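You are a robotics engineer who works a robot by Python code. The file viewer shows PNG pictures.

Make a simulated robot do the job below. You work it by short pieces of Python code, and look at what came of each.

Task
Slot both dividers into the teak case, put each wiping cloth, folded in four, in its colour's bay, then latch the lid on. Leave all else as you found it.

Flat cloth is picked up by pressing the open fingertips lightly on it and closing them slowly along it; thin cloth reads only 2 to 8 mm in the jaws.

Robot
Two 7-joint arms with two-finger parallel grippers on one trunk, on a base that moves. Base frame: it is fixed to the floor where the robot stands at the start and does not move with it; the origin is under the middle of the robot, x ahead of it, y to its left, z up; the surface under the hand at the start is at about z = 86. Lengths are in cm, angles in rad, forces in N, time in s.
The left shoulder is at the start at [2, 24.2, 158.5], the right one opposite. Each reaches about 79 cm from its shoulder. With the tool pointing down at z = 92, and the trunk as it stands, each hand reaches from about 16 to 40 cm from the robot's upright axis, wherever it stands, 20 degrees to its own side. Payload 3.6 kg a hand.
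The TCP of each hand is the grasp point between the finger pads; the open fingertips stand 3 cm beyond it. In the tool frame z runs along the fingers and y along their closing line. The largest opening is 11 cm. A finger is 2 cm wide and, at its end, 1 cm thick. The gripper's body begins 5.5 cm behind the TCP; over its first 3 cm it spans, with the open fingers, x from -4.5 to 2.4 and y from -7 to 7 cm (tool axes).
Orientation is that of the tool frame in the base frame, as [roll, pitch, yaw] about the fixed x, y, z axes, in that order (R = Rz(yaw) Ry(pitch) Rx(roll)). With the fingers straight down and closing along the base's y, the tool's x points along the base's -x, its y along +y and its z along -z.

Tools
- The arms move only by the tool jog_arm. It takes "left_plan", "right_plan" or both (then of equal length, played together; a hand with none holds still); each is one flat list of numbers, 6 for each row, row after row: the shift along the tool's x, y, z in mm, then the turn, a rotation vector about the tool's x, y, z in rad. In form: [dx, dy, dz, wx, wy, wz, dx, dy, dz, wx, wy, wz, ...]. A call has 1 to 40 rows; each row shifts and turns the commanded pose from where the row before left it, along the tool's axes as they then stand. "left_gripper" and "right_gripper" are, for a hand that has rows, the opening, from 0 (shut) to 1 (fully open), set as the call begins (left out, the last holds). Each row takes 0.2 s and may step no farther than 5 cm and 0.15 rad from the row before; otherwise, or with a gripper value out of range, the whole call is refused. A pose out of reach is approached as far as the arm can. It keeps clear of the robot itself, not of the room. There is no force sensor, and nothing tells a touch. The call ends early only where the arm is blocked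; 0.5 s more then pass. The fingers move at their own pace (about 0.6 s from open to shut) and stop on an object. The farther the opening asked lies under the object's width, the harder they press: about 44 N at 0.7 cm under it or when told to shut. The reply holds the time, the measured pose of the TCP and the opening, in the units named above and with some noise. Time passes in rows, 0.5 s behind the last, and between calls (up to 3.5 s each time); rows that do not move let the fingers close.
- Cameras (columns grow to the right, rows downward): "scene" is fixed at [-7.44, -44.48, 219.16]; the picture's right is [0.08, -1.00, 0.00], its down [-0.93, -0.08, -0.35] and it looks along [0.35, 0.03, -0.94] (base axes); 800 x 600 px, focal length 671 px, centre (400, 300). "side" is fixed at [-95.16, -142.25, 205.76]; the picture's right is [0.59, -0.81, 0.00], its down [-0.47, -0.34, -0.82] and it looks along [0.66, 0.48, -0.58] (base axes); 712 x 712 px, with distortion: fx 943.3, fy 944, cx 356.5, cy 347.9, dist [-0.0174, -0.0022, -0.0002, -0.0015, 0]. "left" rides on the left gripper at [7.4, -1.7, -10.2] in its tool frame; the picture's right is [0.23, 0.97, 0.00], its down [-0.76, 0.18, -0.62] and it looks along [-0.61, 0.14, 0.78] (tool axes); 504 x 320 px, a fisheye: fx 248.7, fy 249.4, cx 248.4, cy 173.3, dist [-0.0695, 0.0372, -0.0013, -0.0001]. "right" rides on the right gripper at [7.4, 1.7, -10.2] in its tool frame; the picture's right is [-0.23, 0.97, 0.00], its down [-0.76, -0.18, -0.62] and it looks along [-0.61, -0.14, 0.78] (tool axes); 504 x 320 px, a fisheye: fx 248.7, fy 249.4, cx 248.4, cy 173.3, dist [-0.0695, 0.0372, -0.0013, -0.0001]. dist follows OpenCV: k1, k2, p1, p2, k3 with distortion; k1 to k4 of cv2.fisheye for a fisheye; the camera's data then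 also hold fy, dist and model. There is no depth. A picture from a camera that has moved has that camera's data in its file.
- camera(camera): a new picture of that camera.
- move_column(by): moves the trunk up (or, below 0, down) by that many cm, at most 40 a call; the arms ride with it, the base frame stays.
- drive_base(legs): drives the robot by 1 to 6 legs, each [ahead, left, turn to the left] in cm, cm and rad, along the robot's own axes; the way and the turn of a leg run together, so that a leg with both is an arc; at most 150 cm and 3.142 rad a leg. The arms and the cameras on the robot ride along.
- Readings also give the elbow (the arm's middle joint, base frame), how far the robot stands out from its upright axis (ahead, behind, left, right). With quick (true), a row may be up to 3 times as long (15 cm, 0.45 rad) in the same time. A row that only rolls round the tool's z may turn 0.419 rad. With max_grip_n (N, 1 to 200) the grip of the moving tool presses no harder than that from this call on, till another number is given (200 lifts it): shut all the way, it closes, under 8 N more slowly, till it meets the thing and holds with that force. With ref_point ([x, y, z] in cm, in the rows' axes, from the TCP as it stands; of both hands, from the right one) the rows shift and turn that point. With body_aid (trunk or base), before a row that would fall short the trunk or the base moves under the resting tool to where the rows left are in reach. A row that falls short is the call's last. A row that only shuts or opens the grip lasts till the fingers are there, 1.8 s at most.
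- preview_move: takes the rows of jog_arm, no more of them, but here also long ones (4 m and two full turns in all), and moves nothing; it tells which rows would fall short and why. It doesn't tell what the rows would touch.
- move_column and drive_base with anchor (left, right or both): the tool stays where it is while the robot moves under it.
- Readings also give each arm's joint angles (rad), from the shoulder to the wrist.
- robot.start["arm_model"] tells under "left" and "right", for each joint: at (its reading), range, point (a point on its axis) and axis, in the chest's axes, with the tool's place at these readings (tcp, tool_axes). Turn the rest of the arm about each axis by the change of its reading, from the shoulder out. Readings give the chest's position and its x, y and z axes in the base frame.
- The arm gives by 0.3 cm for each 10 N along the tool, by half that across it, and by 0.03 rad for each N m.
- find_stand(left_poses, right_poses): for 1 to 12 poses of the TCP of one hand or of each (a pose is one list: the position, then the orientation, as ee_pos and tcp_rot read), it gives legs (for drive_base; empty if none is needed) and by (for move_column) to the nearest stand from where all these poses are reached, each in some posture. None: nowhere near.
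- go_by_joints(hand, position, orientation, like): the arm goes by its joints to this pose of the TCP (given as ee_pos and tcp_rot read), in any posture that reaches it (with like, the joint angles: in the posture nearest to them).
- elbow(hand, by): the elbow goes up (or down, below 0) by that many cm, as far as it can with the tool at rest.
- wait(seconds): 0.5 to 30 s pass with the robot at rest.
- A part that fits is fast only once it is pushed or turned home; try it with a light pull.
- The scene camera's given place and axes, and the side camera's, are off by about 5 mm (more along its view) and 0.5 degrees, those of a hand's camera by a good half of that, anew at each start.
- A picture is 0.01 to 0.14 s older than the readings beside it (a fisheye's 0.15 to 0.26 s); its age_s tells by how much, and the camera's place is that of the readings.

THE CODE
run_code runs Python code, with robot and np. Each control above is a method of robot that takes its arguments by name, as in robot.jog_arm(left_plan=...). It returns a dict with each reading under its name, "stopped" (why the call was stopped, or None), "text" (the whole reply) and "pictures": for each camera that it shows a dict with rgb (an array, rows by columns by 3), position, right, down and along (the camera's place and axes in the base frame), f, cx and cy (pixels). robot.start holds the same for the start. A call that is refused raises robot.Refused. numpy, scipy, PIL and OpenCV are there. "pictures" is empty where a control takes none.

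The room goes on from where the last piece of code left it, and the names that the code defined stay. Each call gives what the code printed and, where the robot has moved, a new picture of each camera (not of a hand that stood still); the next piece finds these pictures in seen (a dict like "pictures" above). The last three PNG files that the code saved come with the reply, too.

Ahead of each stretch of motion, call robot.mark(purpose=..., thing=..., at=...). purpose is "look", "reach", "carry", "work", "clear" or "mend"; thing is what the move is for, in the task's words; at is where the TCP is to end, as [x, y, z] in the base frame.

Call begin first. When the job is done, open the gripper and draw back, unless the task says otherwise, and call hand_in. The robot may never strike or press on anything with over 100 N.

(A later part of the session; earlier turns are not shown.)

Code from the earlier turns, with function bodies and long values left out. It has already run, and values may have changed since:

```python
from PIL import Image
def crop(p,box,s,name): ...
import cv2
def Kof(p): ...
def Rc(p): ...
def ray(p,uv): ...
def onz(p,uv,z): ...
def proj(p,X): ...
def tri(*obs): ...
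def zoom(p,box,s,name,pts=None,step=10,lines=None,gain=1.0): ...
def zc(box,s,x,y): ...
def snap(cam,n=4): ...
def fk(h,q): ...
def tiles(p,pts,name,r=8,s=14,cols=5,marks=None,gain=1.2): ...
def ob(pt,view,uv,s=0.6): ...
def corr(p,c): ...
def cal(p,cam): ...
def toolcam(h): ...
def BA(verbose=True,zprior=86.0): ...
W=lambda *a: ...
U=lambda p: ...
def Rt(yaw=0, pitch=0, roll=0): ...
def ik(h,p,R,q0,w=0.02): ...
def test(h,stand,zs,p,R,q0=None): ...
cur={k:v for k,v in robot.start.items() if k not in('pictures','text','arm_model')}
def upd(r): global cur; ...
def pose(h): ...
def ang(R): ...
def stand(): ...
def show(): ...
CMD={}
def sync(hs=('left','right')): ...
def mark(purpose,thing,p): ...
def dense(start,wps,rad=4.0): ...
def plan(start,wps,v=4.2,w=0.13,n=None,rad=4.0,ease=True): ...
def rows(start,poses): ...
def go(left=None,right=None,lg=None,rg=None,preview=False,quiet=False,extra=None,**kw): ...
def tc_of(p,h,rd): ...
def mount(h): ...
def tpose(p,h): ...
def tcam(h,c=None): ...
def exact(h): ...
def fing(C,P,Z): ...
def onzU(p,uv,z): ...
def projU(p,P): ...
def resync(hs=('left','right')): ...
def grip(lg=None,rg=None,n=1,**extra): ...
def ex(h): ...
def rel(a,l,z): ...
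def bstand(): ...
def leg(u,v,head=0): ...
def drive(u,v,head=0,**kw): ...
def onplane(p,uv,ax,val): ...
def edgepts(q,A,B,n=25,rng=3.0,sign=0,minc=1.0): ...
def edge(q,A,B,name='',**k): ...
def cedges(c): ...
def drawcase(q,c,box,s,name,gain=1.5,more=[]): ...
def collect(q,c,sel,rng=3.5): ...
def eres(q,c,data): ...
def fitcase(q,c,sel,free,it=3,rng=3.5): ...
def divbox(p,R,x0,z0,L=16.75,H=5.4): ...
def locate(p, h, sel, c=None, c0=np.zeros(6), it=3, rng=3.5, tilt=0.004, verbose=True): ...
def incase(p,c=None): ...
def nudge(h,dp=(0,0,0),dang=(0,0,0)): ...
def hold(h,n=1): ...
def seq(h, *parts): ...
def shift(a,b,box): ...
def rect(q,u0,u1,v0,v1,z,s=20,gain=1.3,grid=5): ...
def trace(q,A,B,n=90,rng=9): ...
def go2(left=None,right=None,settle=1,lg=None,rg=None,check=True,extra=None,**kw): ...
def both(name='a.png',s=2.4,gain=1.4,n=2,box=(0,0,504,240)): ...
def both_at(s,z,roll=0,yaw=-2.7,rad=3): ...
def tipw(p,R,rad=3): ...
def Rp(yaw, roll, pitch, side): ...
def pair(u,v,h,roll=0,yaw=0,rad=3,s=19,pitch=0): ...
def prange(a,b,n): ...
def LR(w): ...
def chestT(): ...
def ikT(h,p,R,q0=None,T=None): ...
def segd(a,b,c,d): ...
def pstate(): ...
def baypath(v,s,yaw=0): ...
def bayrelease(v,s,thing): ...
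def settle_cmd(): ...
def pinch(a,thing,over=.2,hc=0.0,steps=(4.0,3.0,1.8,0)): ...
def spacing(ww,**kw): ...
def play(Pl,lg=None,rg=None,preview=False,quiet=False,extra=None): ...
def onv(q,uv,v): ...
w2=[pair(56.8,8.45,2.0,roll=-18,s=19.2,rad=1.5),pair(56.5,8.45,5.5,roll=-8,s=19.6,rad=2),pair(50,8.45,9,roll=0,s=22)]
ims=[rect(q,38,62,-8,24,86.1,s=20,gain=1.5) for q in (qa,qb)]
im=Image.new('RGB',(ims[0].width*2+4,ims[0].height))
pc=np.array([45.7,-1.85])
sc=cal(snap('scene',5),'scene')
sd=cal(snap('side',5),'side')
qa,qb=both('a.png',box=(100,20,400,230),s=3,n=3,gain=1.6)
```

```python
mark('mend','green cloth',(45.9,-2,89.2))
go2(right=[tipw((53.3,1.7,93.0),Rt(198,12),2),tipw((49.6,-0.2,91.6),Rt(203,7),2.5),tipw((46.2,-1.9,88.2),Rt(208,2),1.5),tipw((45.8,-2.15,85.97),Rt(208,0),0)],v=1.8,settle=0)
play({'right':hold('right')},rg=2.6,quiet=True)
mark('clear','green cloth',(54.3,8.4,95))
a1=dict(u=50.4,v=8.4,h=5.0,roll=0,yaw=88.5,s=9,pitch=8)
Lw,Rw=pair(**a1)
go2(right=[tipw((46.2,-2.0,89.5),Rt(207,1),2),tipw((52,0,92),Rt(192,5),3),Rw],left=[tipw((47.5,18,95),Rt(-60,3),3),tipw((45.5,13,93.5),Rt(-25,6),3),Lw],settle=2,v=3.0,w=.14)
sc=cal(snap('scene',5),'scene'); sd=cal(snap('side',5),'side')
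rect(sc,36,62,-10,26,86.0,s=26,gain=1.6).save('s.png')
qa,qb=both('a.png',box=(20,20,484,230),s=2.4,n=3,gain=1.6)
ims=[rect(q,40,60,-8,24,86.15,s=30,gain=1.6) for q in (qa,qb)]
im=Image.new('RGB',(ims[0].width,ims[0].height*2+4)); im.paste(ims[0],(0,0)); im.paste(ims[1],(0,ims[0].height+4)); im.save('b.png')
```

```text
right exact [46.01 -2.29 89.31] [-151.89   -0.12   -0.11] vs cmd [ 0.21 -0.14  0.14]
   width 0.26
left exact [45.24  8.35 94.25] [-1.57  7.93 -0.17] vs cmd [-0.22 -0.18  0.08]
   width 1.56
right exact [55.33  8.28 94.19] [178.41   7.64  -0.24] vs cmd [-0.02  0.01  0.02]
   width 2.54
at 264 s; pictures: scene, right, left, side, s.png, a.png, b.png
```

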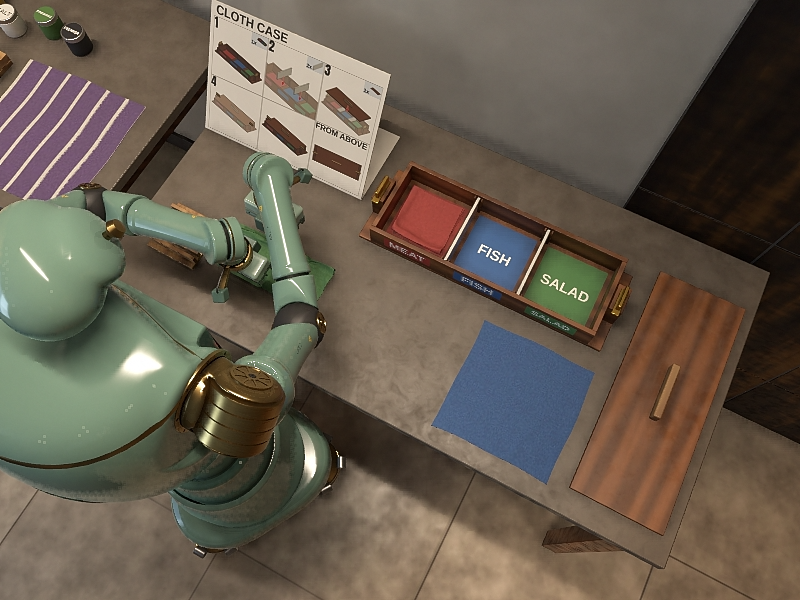

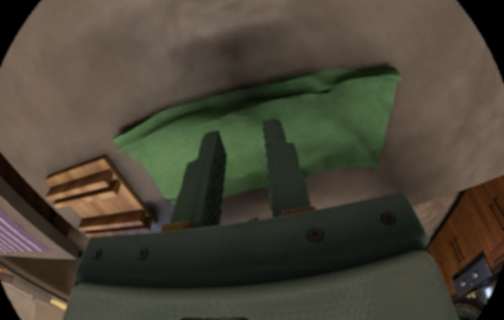

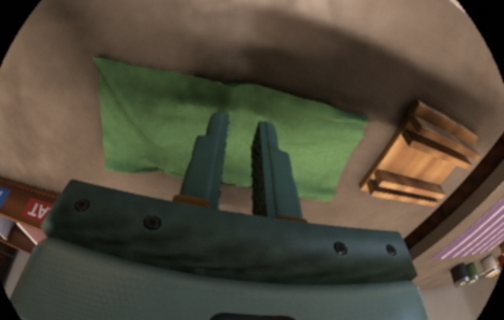

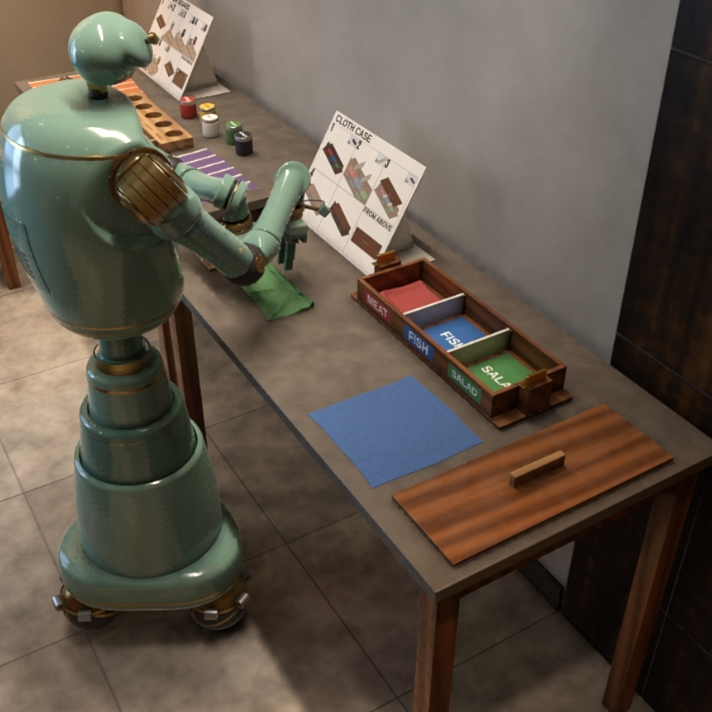

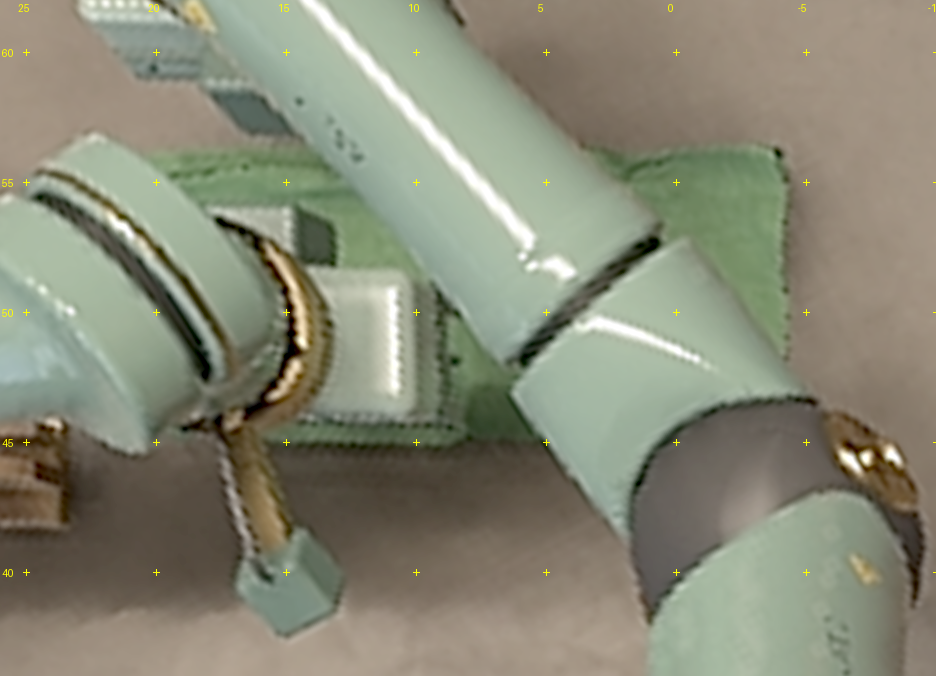

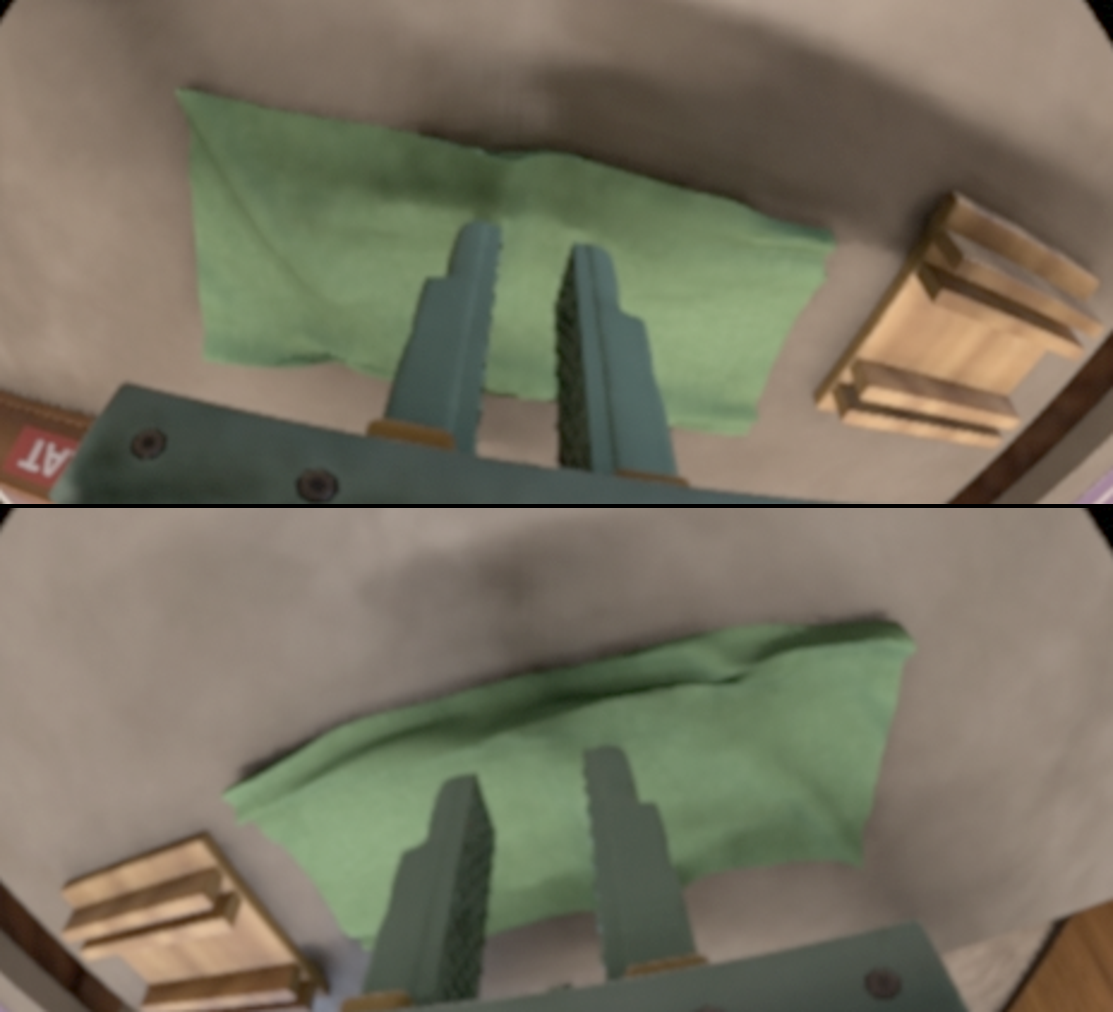

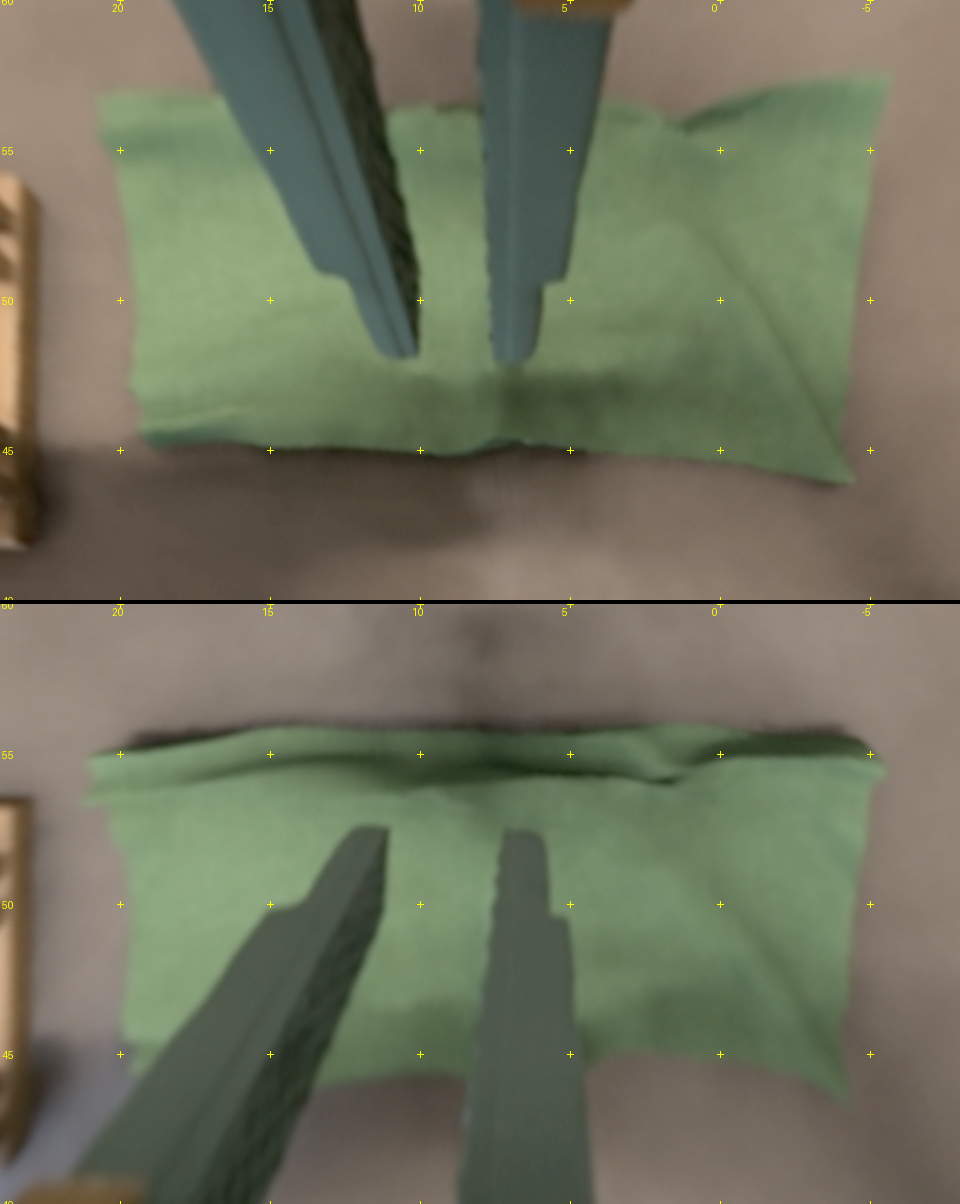

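```python
bb=((20,20),2.4)
def px(x,y,lower=False): return zc(*bb,x,y-(508 if lower else 0))
for nm,a_,b_ in [('NR',(177,91),(864,866)),('FR',(206,359),(915,648)),('FL',(752,432),(224,797)),('NL',(833,234),(362,950))]:
    P,e=tri((qa,px(*a_)),(qb,px(*b_,True))); print(nm,U(P),np.round(e,1).tolist())
# side edges by rows of the rectified pictures, at several heights
def edges(q,u,z):
    vs=np.arange(24,-9,-.05); uv=projU(q,np.c_[np.full(len(vs),u),vs,np.full(len(vs),z)]).astype(np.float32)
    a=cv2.remap(q['rgb'],uv[None,:,0],uv[None,:,1],cv2.INTER_LINEAR)[0].astype(float); g=(a[:,1]-a[:,0])/(a.sum(1)+1)
    i=np.where(g>.025)[0]; return vs[i[0]],vs[i[-1]]
for u_ in (47,48.5,50,51.5,53):
    print(u_,[np.round(edges(q,u_,z),2).tolist() for z in (86.1,86.5) for q in (qa,qb)])
a1=dict(u=50.0,v=7.65,h=1.1,roll=0,yaw=90,s=6.0,pitch=14.5)
go(**LR([pair(**a1),pair(**{**a1,'h':.15})]),preview=True)
```

```text
NR [43.83 -4.15 86.49] [[0.1, -0.0], [0.1, 0.0]]
FR [55.38 -4.28 87.82] [[-0.2, 0.1], [-0.3, -0.1]]
FL [55.33 20.12 87.14] [[0.1, 0.1], [0.1, -0.1]]
NL [45.11 19.09 86.53] [[2.7, 2.0], [2.1, -1.5]]
47 [[19.65, -4.2], [19.9, -4.25], [19.4, -3.95], [19.65, -3.95]]
48.5 [[19.5, -4.3], [19.75, -4.35], [19.2, -4.05], [19.45, -4.0]]
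50 [[19.5, -4.45], [19.7, -4.5], [19.25, -4.15], [19.4, -4.2]]
51.5 [[19.65, -4.65], [19.9, -4.75], [19.35, -4.4], [19.5, -4.4]]
53 [[19.85, -4.9], [20.4, -4.9], [19.65, -4.65], [20.05, -4.65]]
3 rows: every row is in reach
at 264 s; pictures: scene, side
```

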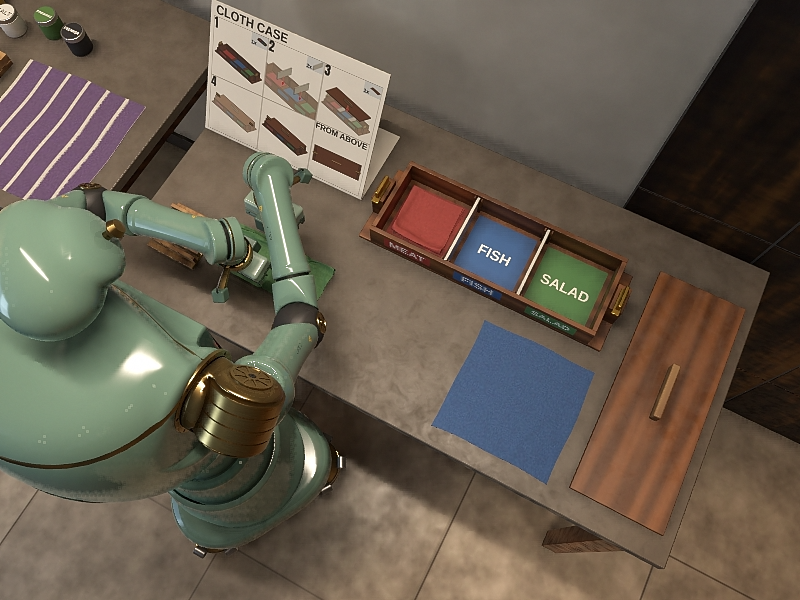

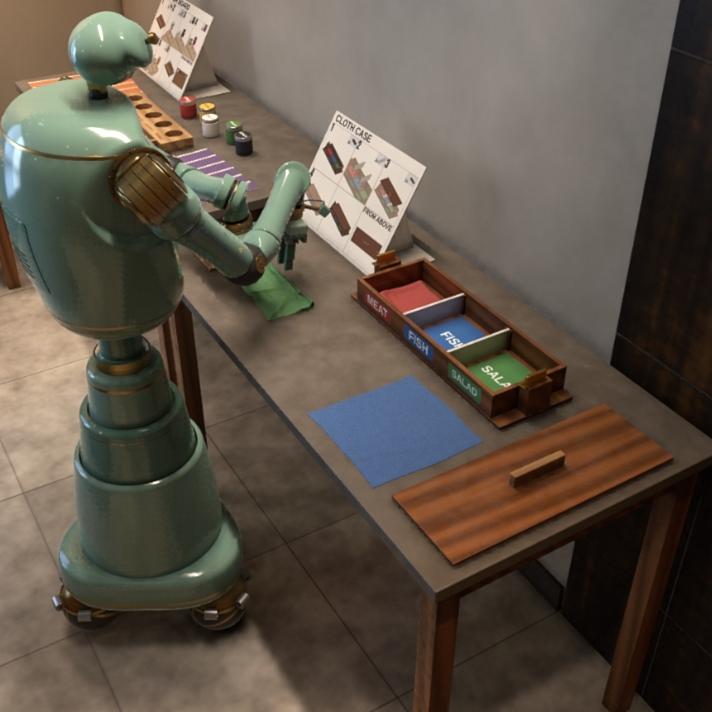

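```python
settle_cmd()
a1=dict(u=50.0,v=7.6,h=1.1,roll=0,yaw=90,s=6.0,pitch=14.5)
pinch(a1,'green cloth',over=.25,hc=.42)
qa,qb=both('a.png',box=(100,20,400,230),s=3,n=3,gain=1.7)
```

```text
left exact [46.3   7.68 90.22] [-0.11 14.24  0.22] vs cmd [ 0.1   0.08 -0.  ]
   width 4.99
right exact [53.78  7.48 90.25] [-179.98   14.66    0.01] vs cmd [-0.02 -0.12  0.04]
   width 5.08
left exact [46.15  7.59 89.27] [ 0.28 14.85 -0.02] vs cmd [-0.04 -0.01 -0.  ]
   width 4.99
right exact [53.87  7.64 89.35] [-179.94   14.69    0.08] vs cmd [0.07 0.04 0.08]
   width 5.08
left exact [46.24  7.47 89.5 ] [-0.02 14.86 -0.01] vs cmd [ 0.04 -0.13  0.23]
right exact [53.85  7.67 89.38] [-179.91   14.8     0.09] vs cmd [0.05 0.07 0.11]
0.8 0.37 273.6
at 274 s; pictures: scene, right, left, side, a.png
```

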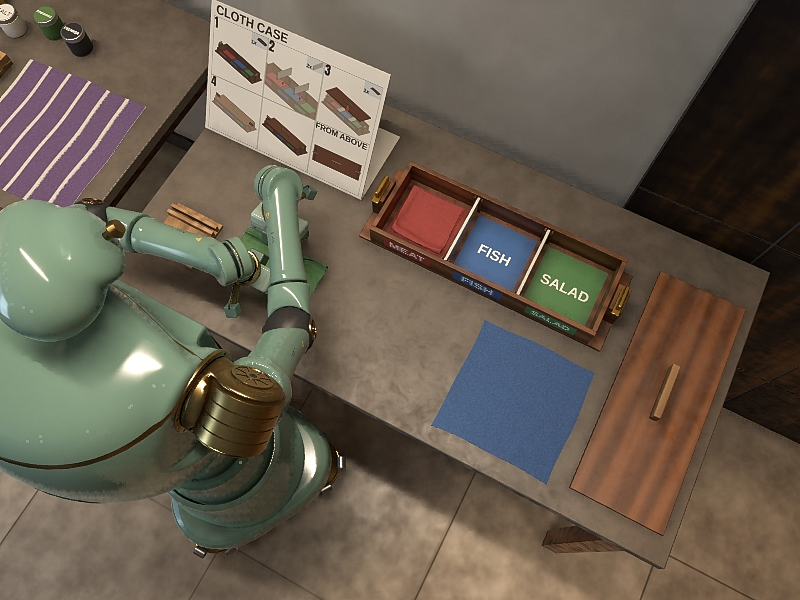

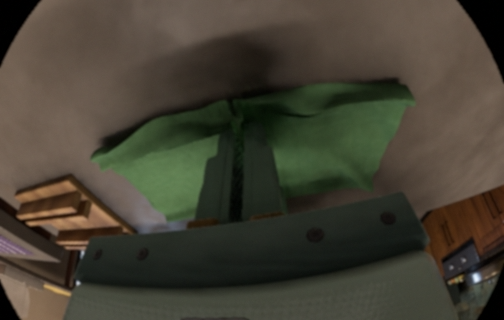

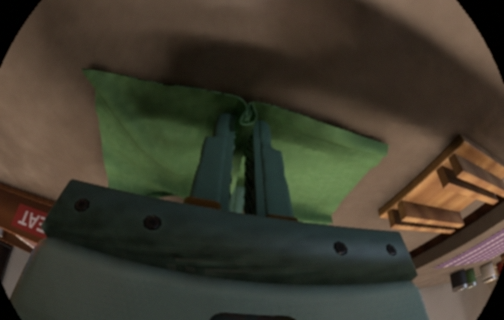

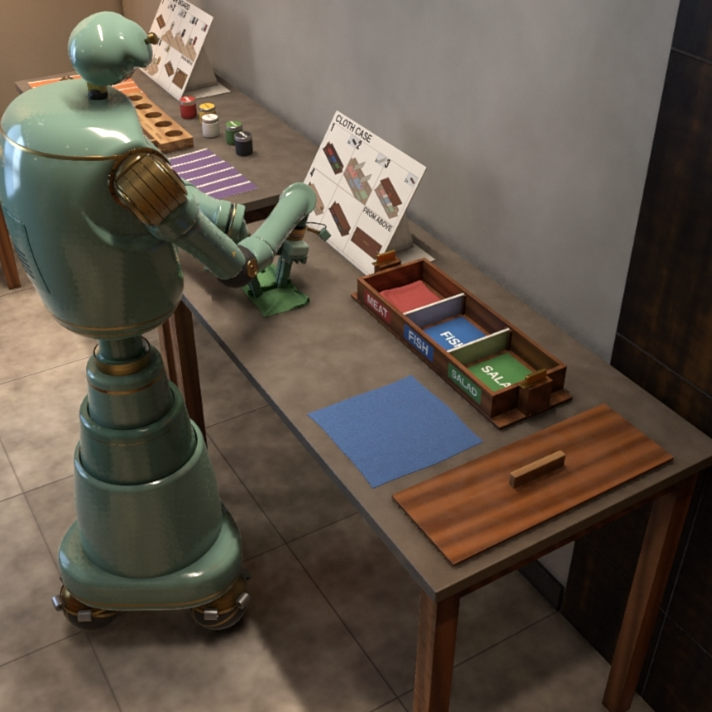

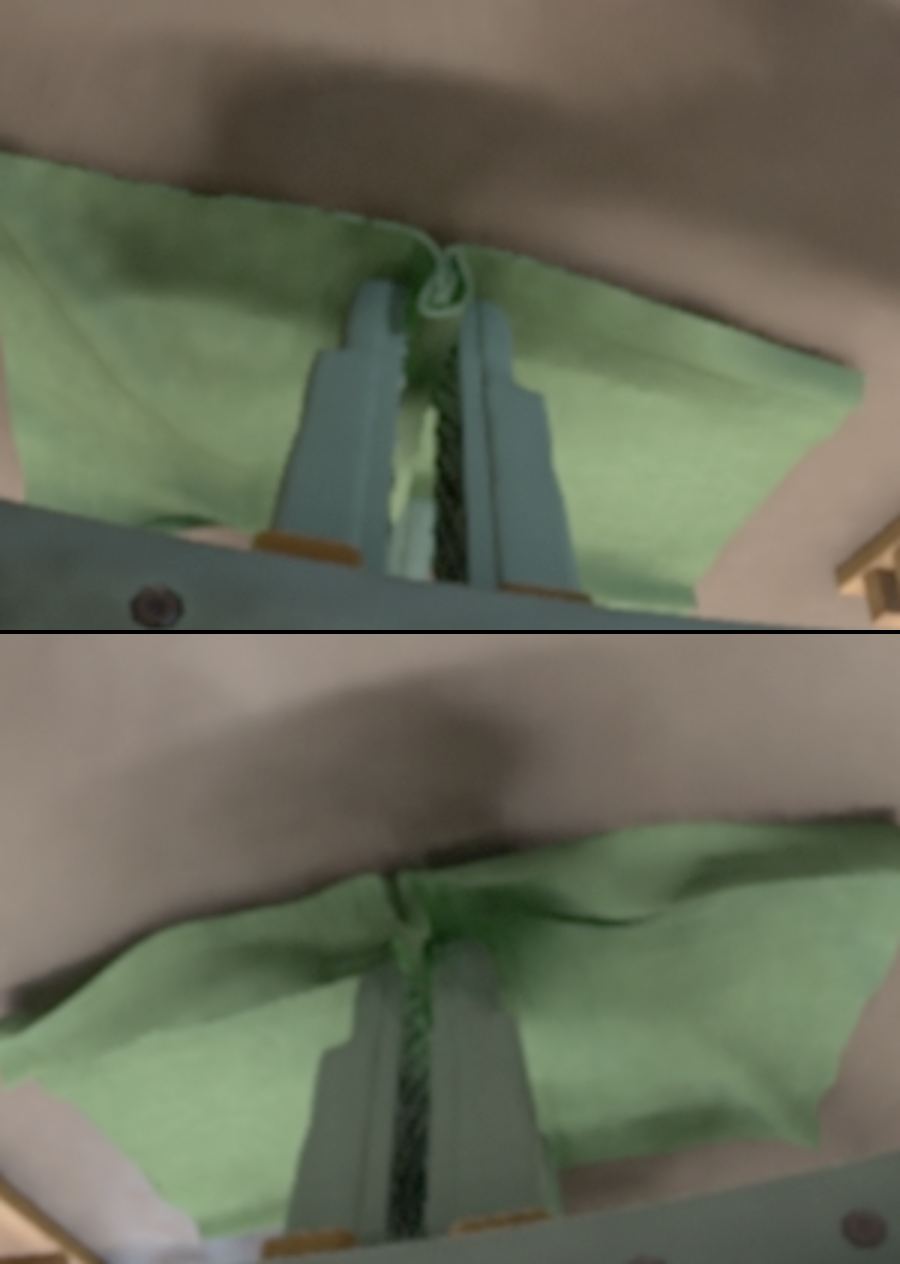

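```python
mark('mend','green cloth',pair(**{**a1,'h':.2})[0][0])
def Lp(h,dv=0): 
    p,R,_=pair(**{**a1,'h':h,'v':a1['v']+dv})[0]; return (p,R)
play({'left':[Lp(.85)]},quiet=True)
play({'left':[Lp(.85,-.5),Lp(.85,-.55)]},lg=2.0,quiet=True)
play({'left':[Lp(.2,-.55)]},quiet=True); ex('left')
play({'left':hold('left')},lg=1.3,quiet=True)
play({'left':hold('left')},lg=0,quiet=True)
ex('left'); print(cur['left_width'],cur['right_width'])
qa,qb=both('a.png',box=(170,60,330,180),s=5.5,n=3,gain=1.8)
```

```text
left exact [46.25  7.02 89.28] [ 0.07 14.73 -0.19] vs cmd [ 0.05 -0.03 -0.02]
left exact [46.26  6.9  89.37] [ 0.13 14.64  0.05] vs cmd [ 0.06 -0.15  0.07]
0.44 0.37
at 281 s; pictures: scene, left, side, a.png
```

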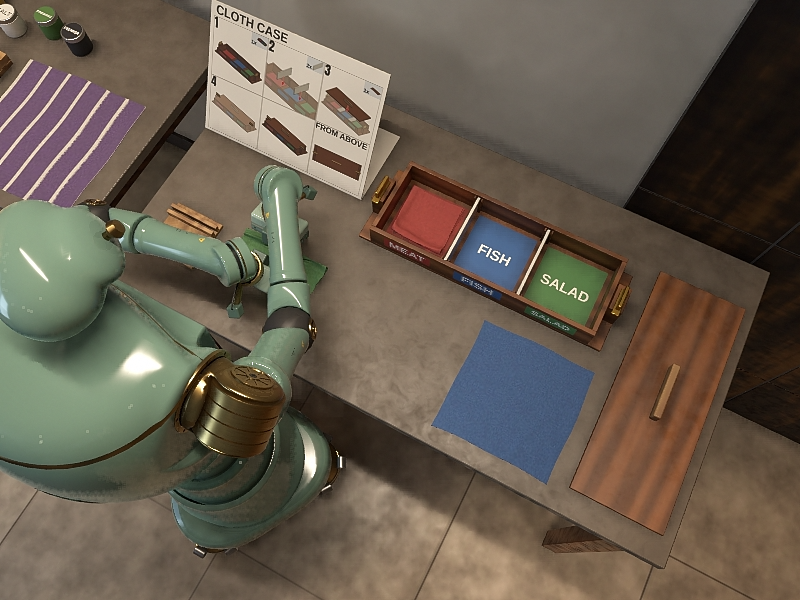

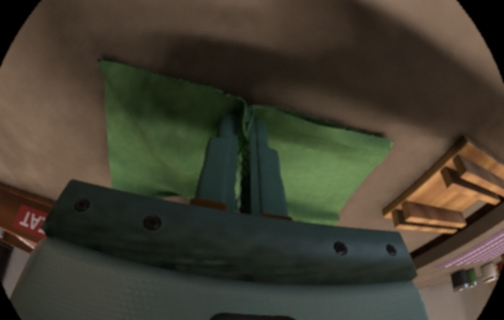

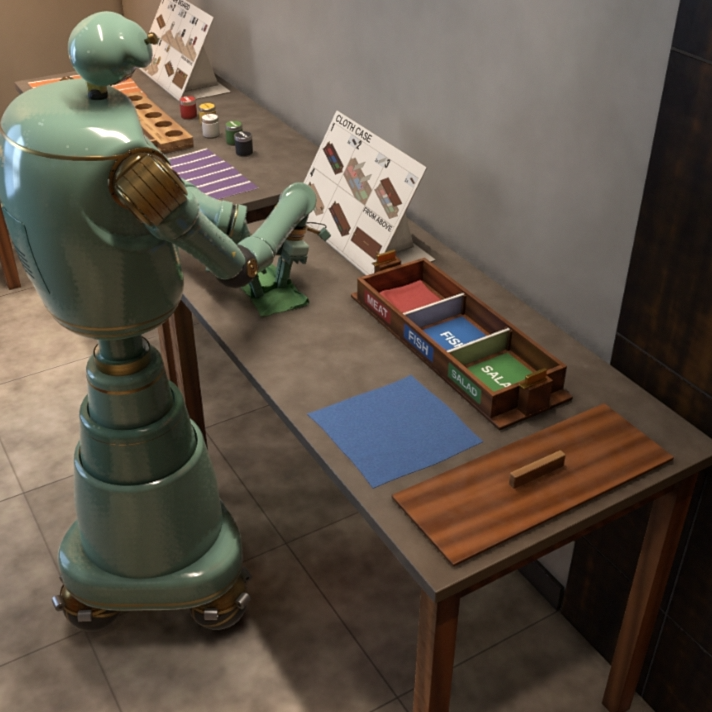

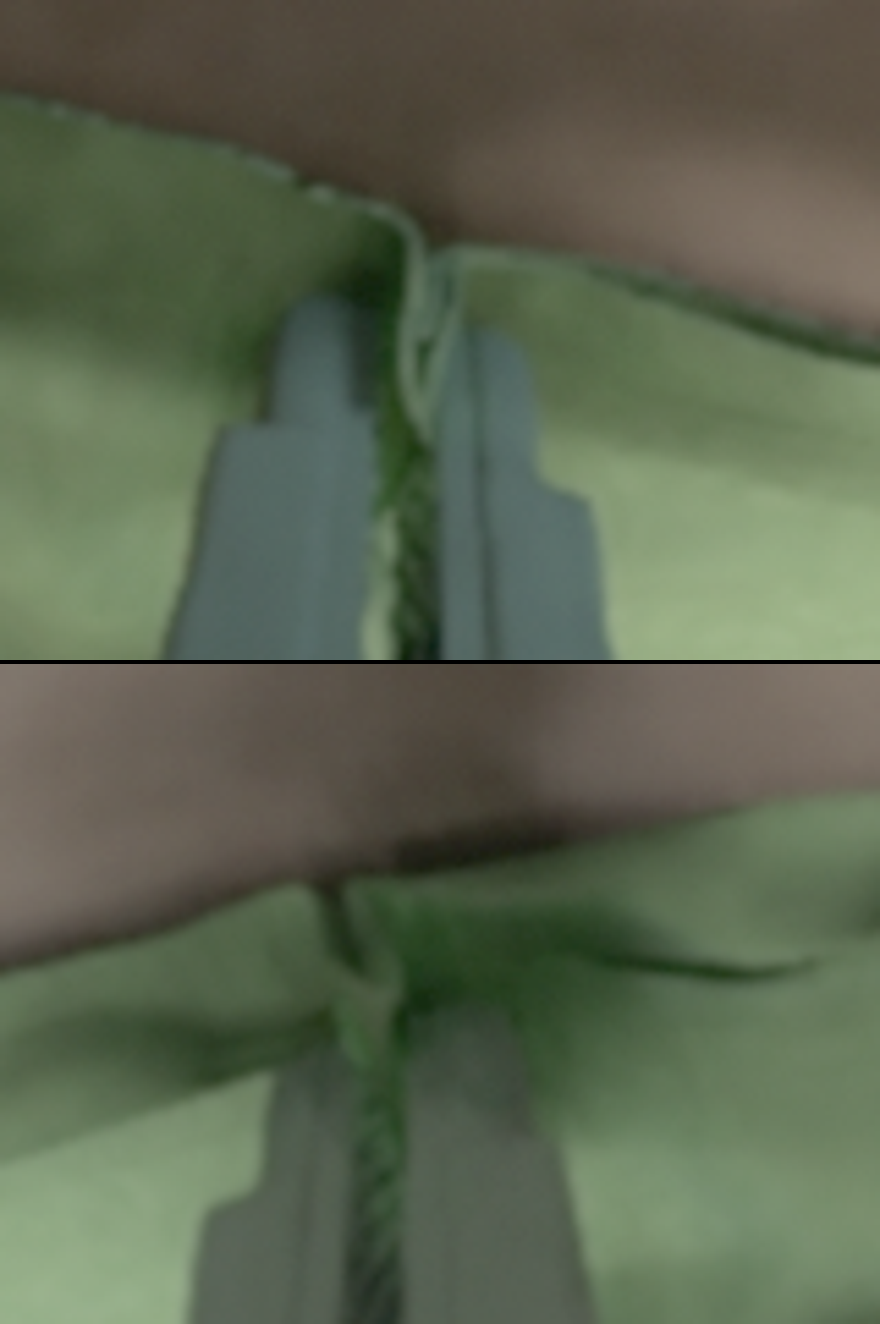

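```python
b0={**a1,'h':6.0,'v':7.35}
mark('work','green cloth',pair(**{**b0,'h':12.3})[0][0])
go2(**LR([pair(**b0)]),v=1.8,settle=2)
qa,qb=both('a.png',box=(120,20,380,200),s=3.4,n=3,gain=1.8)
sd=cal(snap('side',4),'side'); zoom(sd,(225,240,330,335),8,'t.png',step=10,gain=1.4)
```

```text
left exact [46.19  7.21 94.99] [ 0.15 14.64  0.02] vs cmd [-0.01 -0.14 -0.11]
   width 0.4
right exact [53.89  7.49 95.18] [-179.96   14.84    0.03] vs cmd [0.09 0.14 0.08]
   width 0.36
at 283 s; pictures: scene, right, left, side, a.png, t.png
```

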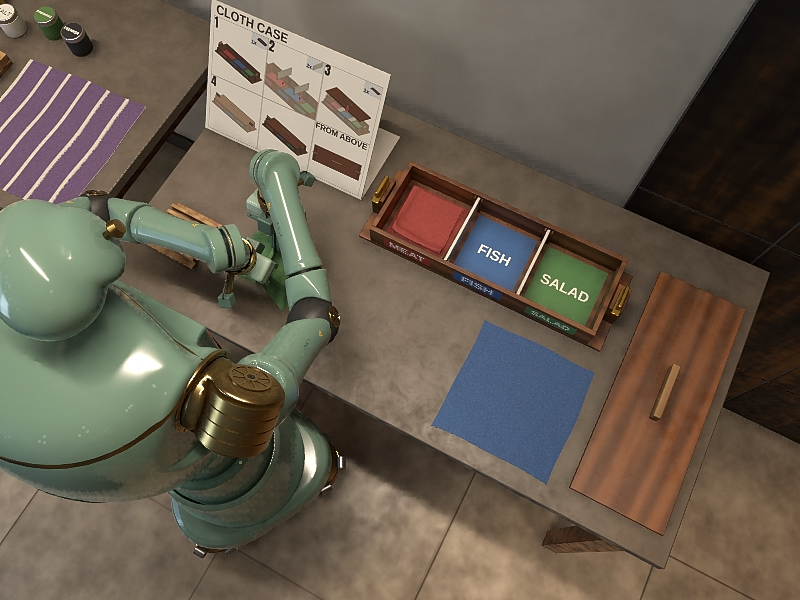

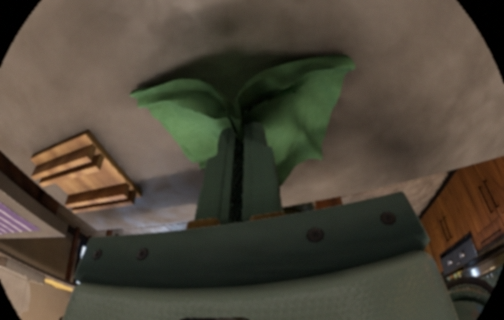

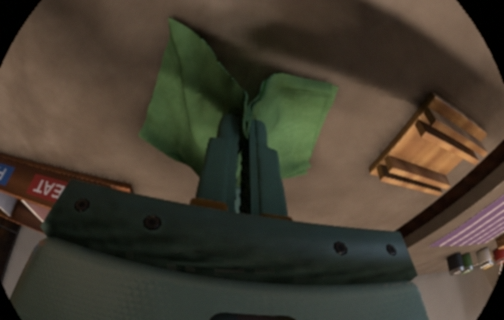

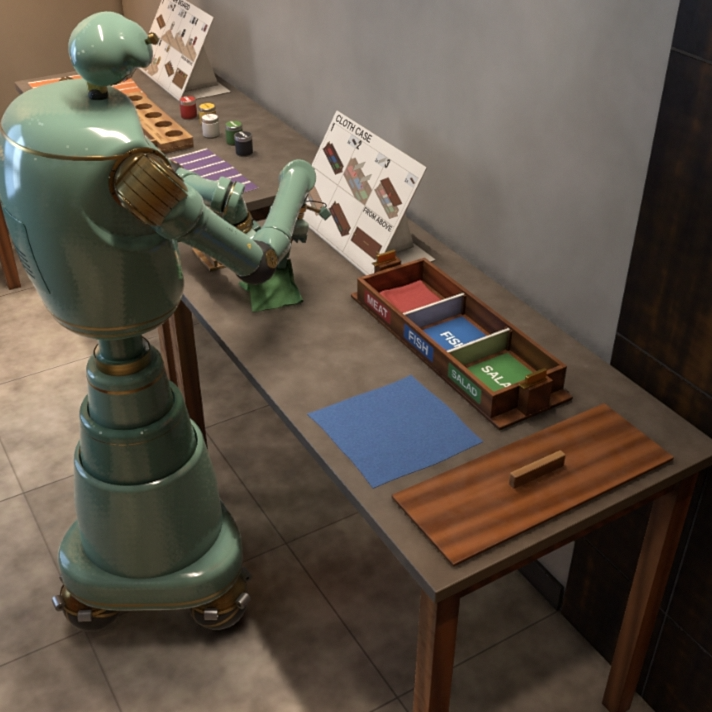

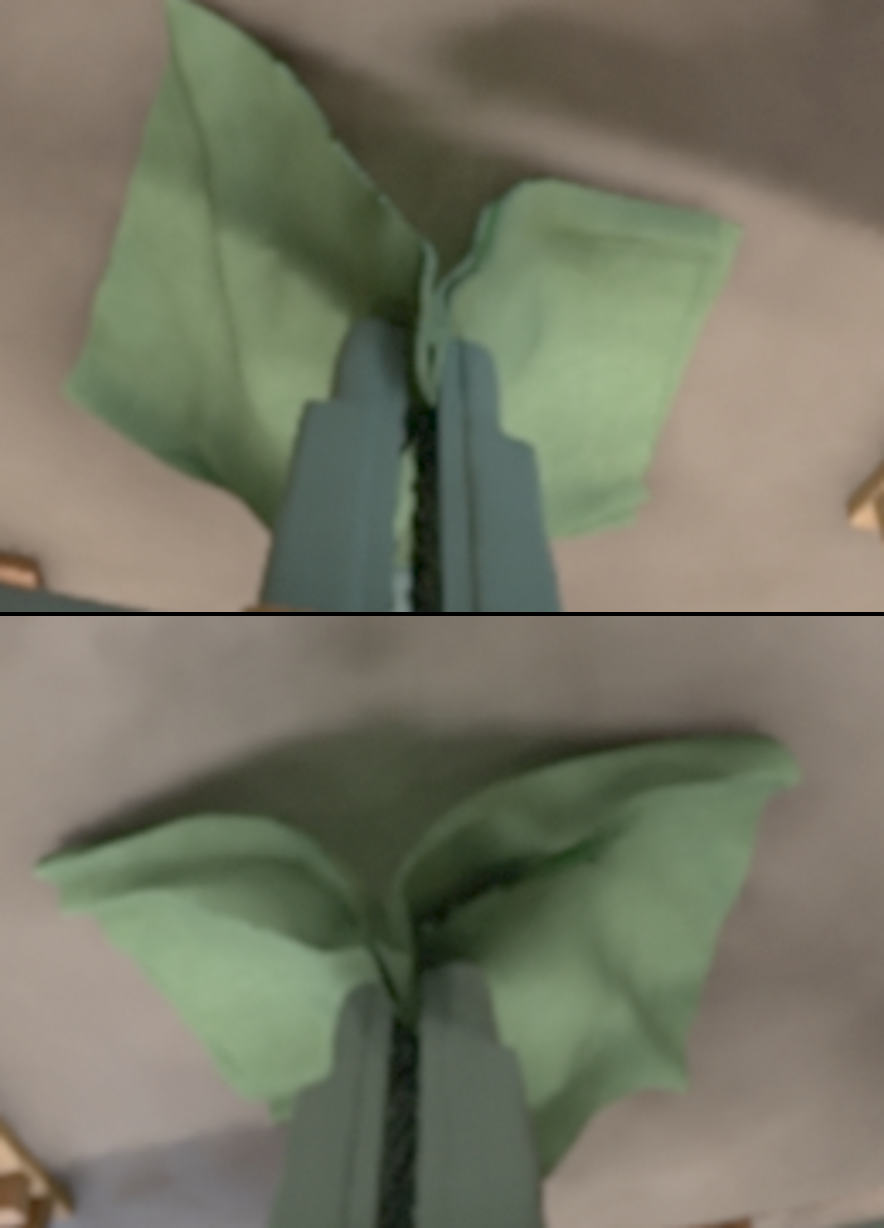

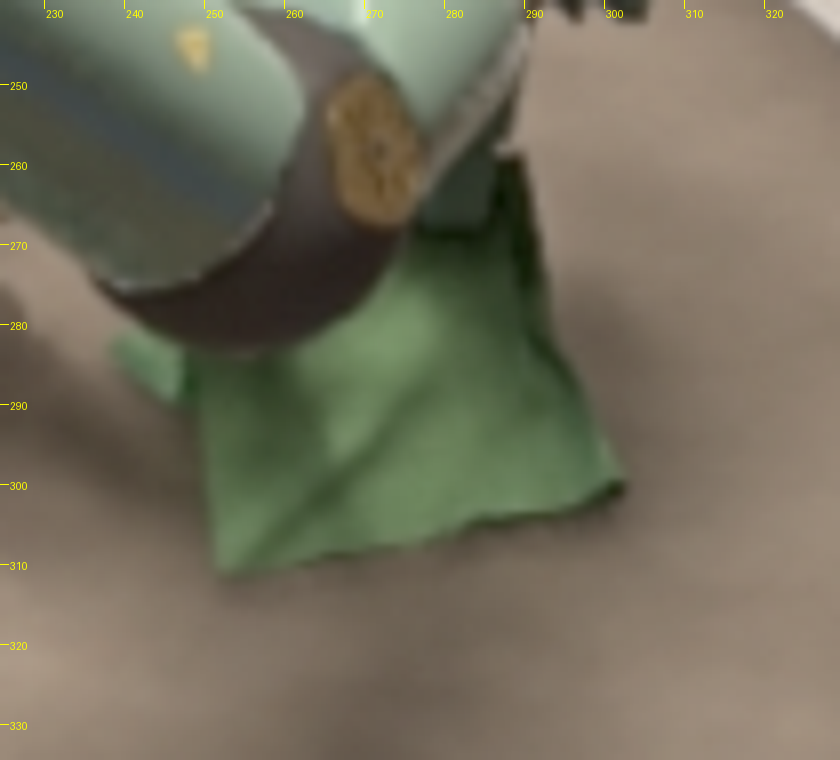

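```python
b1={**b0,'h':12.3,'u':51.5}
b2={**b0,'u':61,'v':7.9,'h':18.3,'roll':25,'yaw':0}
w=[pair(**b1)]+prange(b1,b2,6)
print(spacing(w,**dict(v=3.0,w=.14)).round(1))
mark('carry','green cloth',pair(**b2)[0][0])
go2(**LR(w),v=3.0,w=.14,settle=2)
qa,qb=both('a.png',box=(120,20,380,200),s=3.4,n=3,gain=1.8)
sc=cal(snap('scene',4),'scene'); c=projU(sc,[[61,8,99]])[0]; zoom(sc,(int(c[0])-60,int(c[1])-50,int(c[0])+60,int(c[1])+50),8,'s.png',step=10,gain=1.4)
```

```text
[6.  6.  6.  5.9 5.9 5.9 5.9 5.9 5.9 5.9 5.9 5.9 5.9 6.  6. ]
left exact [ 59.54  11.65 107.08] [-95.87  12.96 -25.98] vs cmd [-0.15 -0.05 -0.02]
   width 0.34
right exact [ 59.73   4.07 107.13] [96.41 13.21 25.84] vs cmd [ 0.04 -0.03  0.02]
   width 0.33
at 287 s; pictures: scene, right, left, side, a.png, s.png
```

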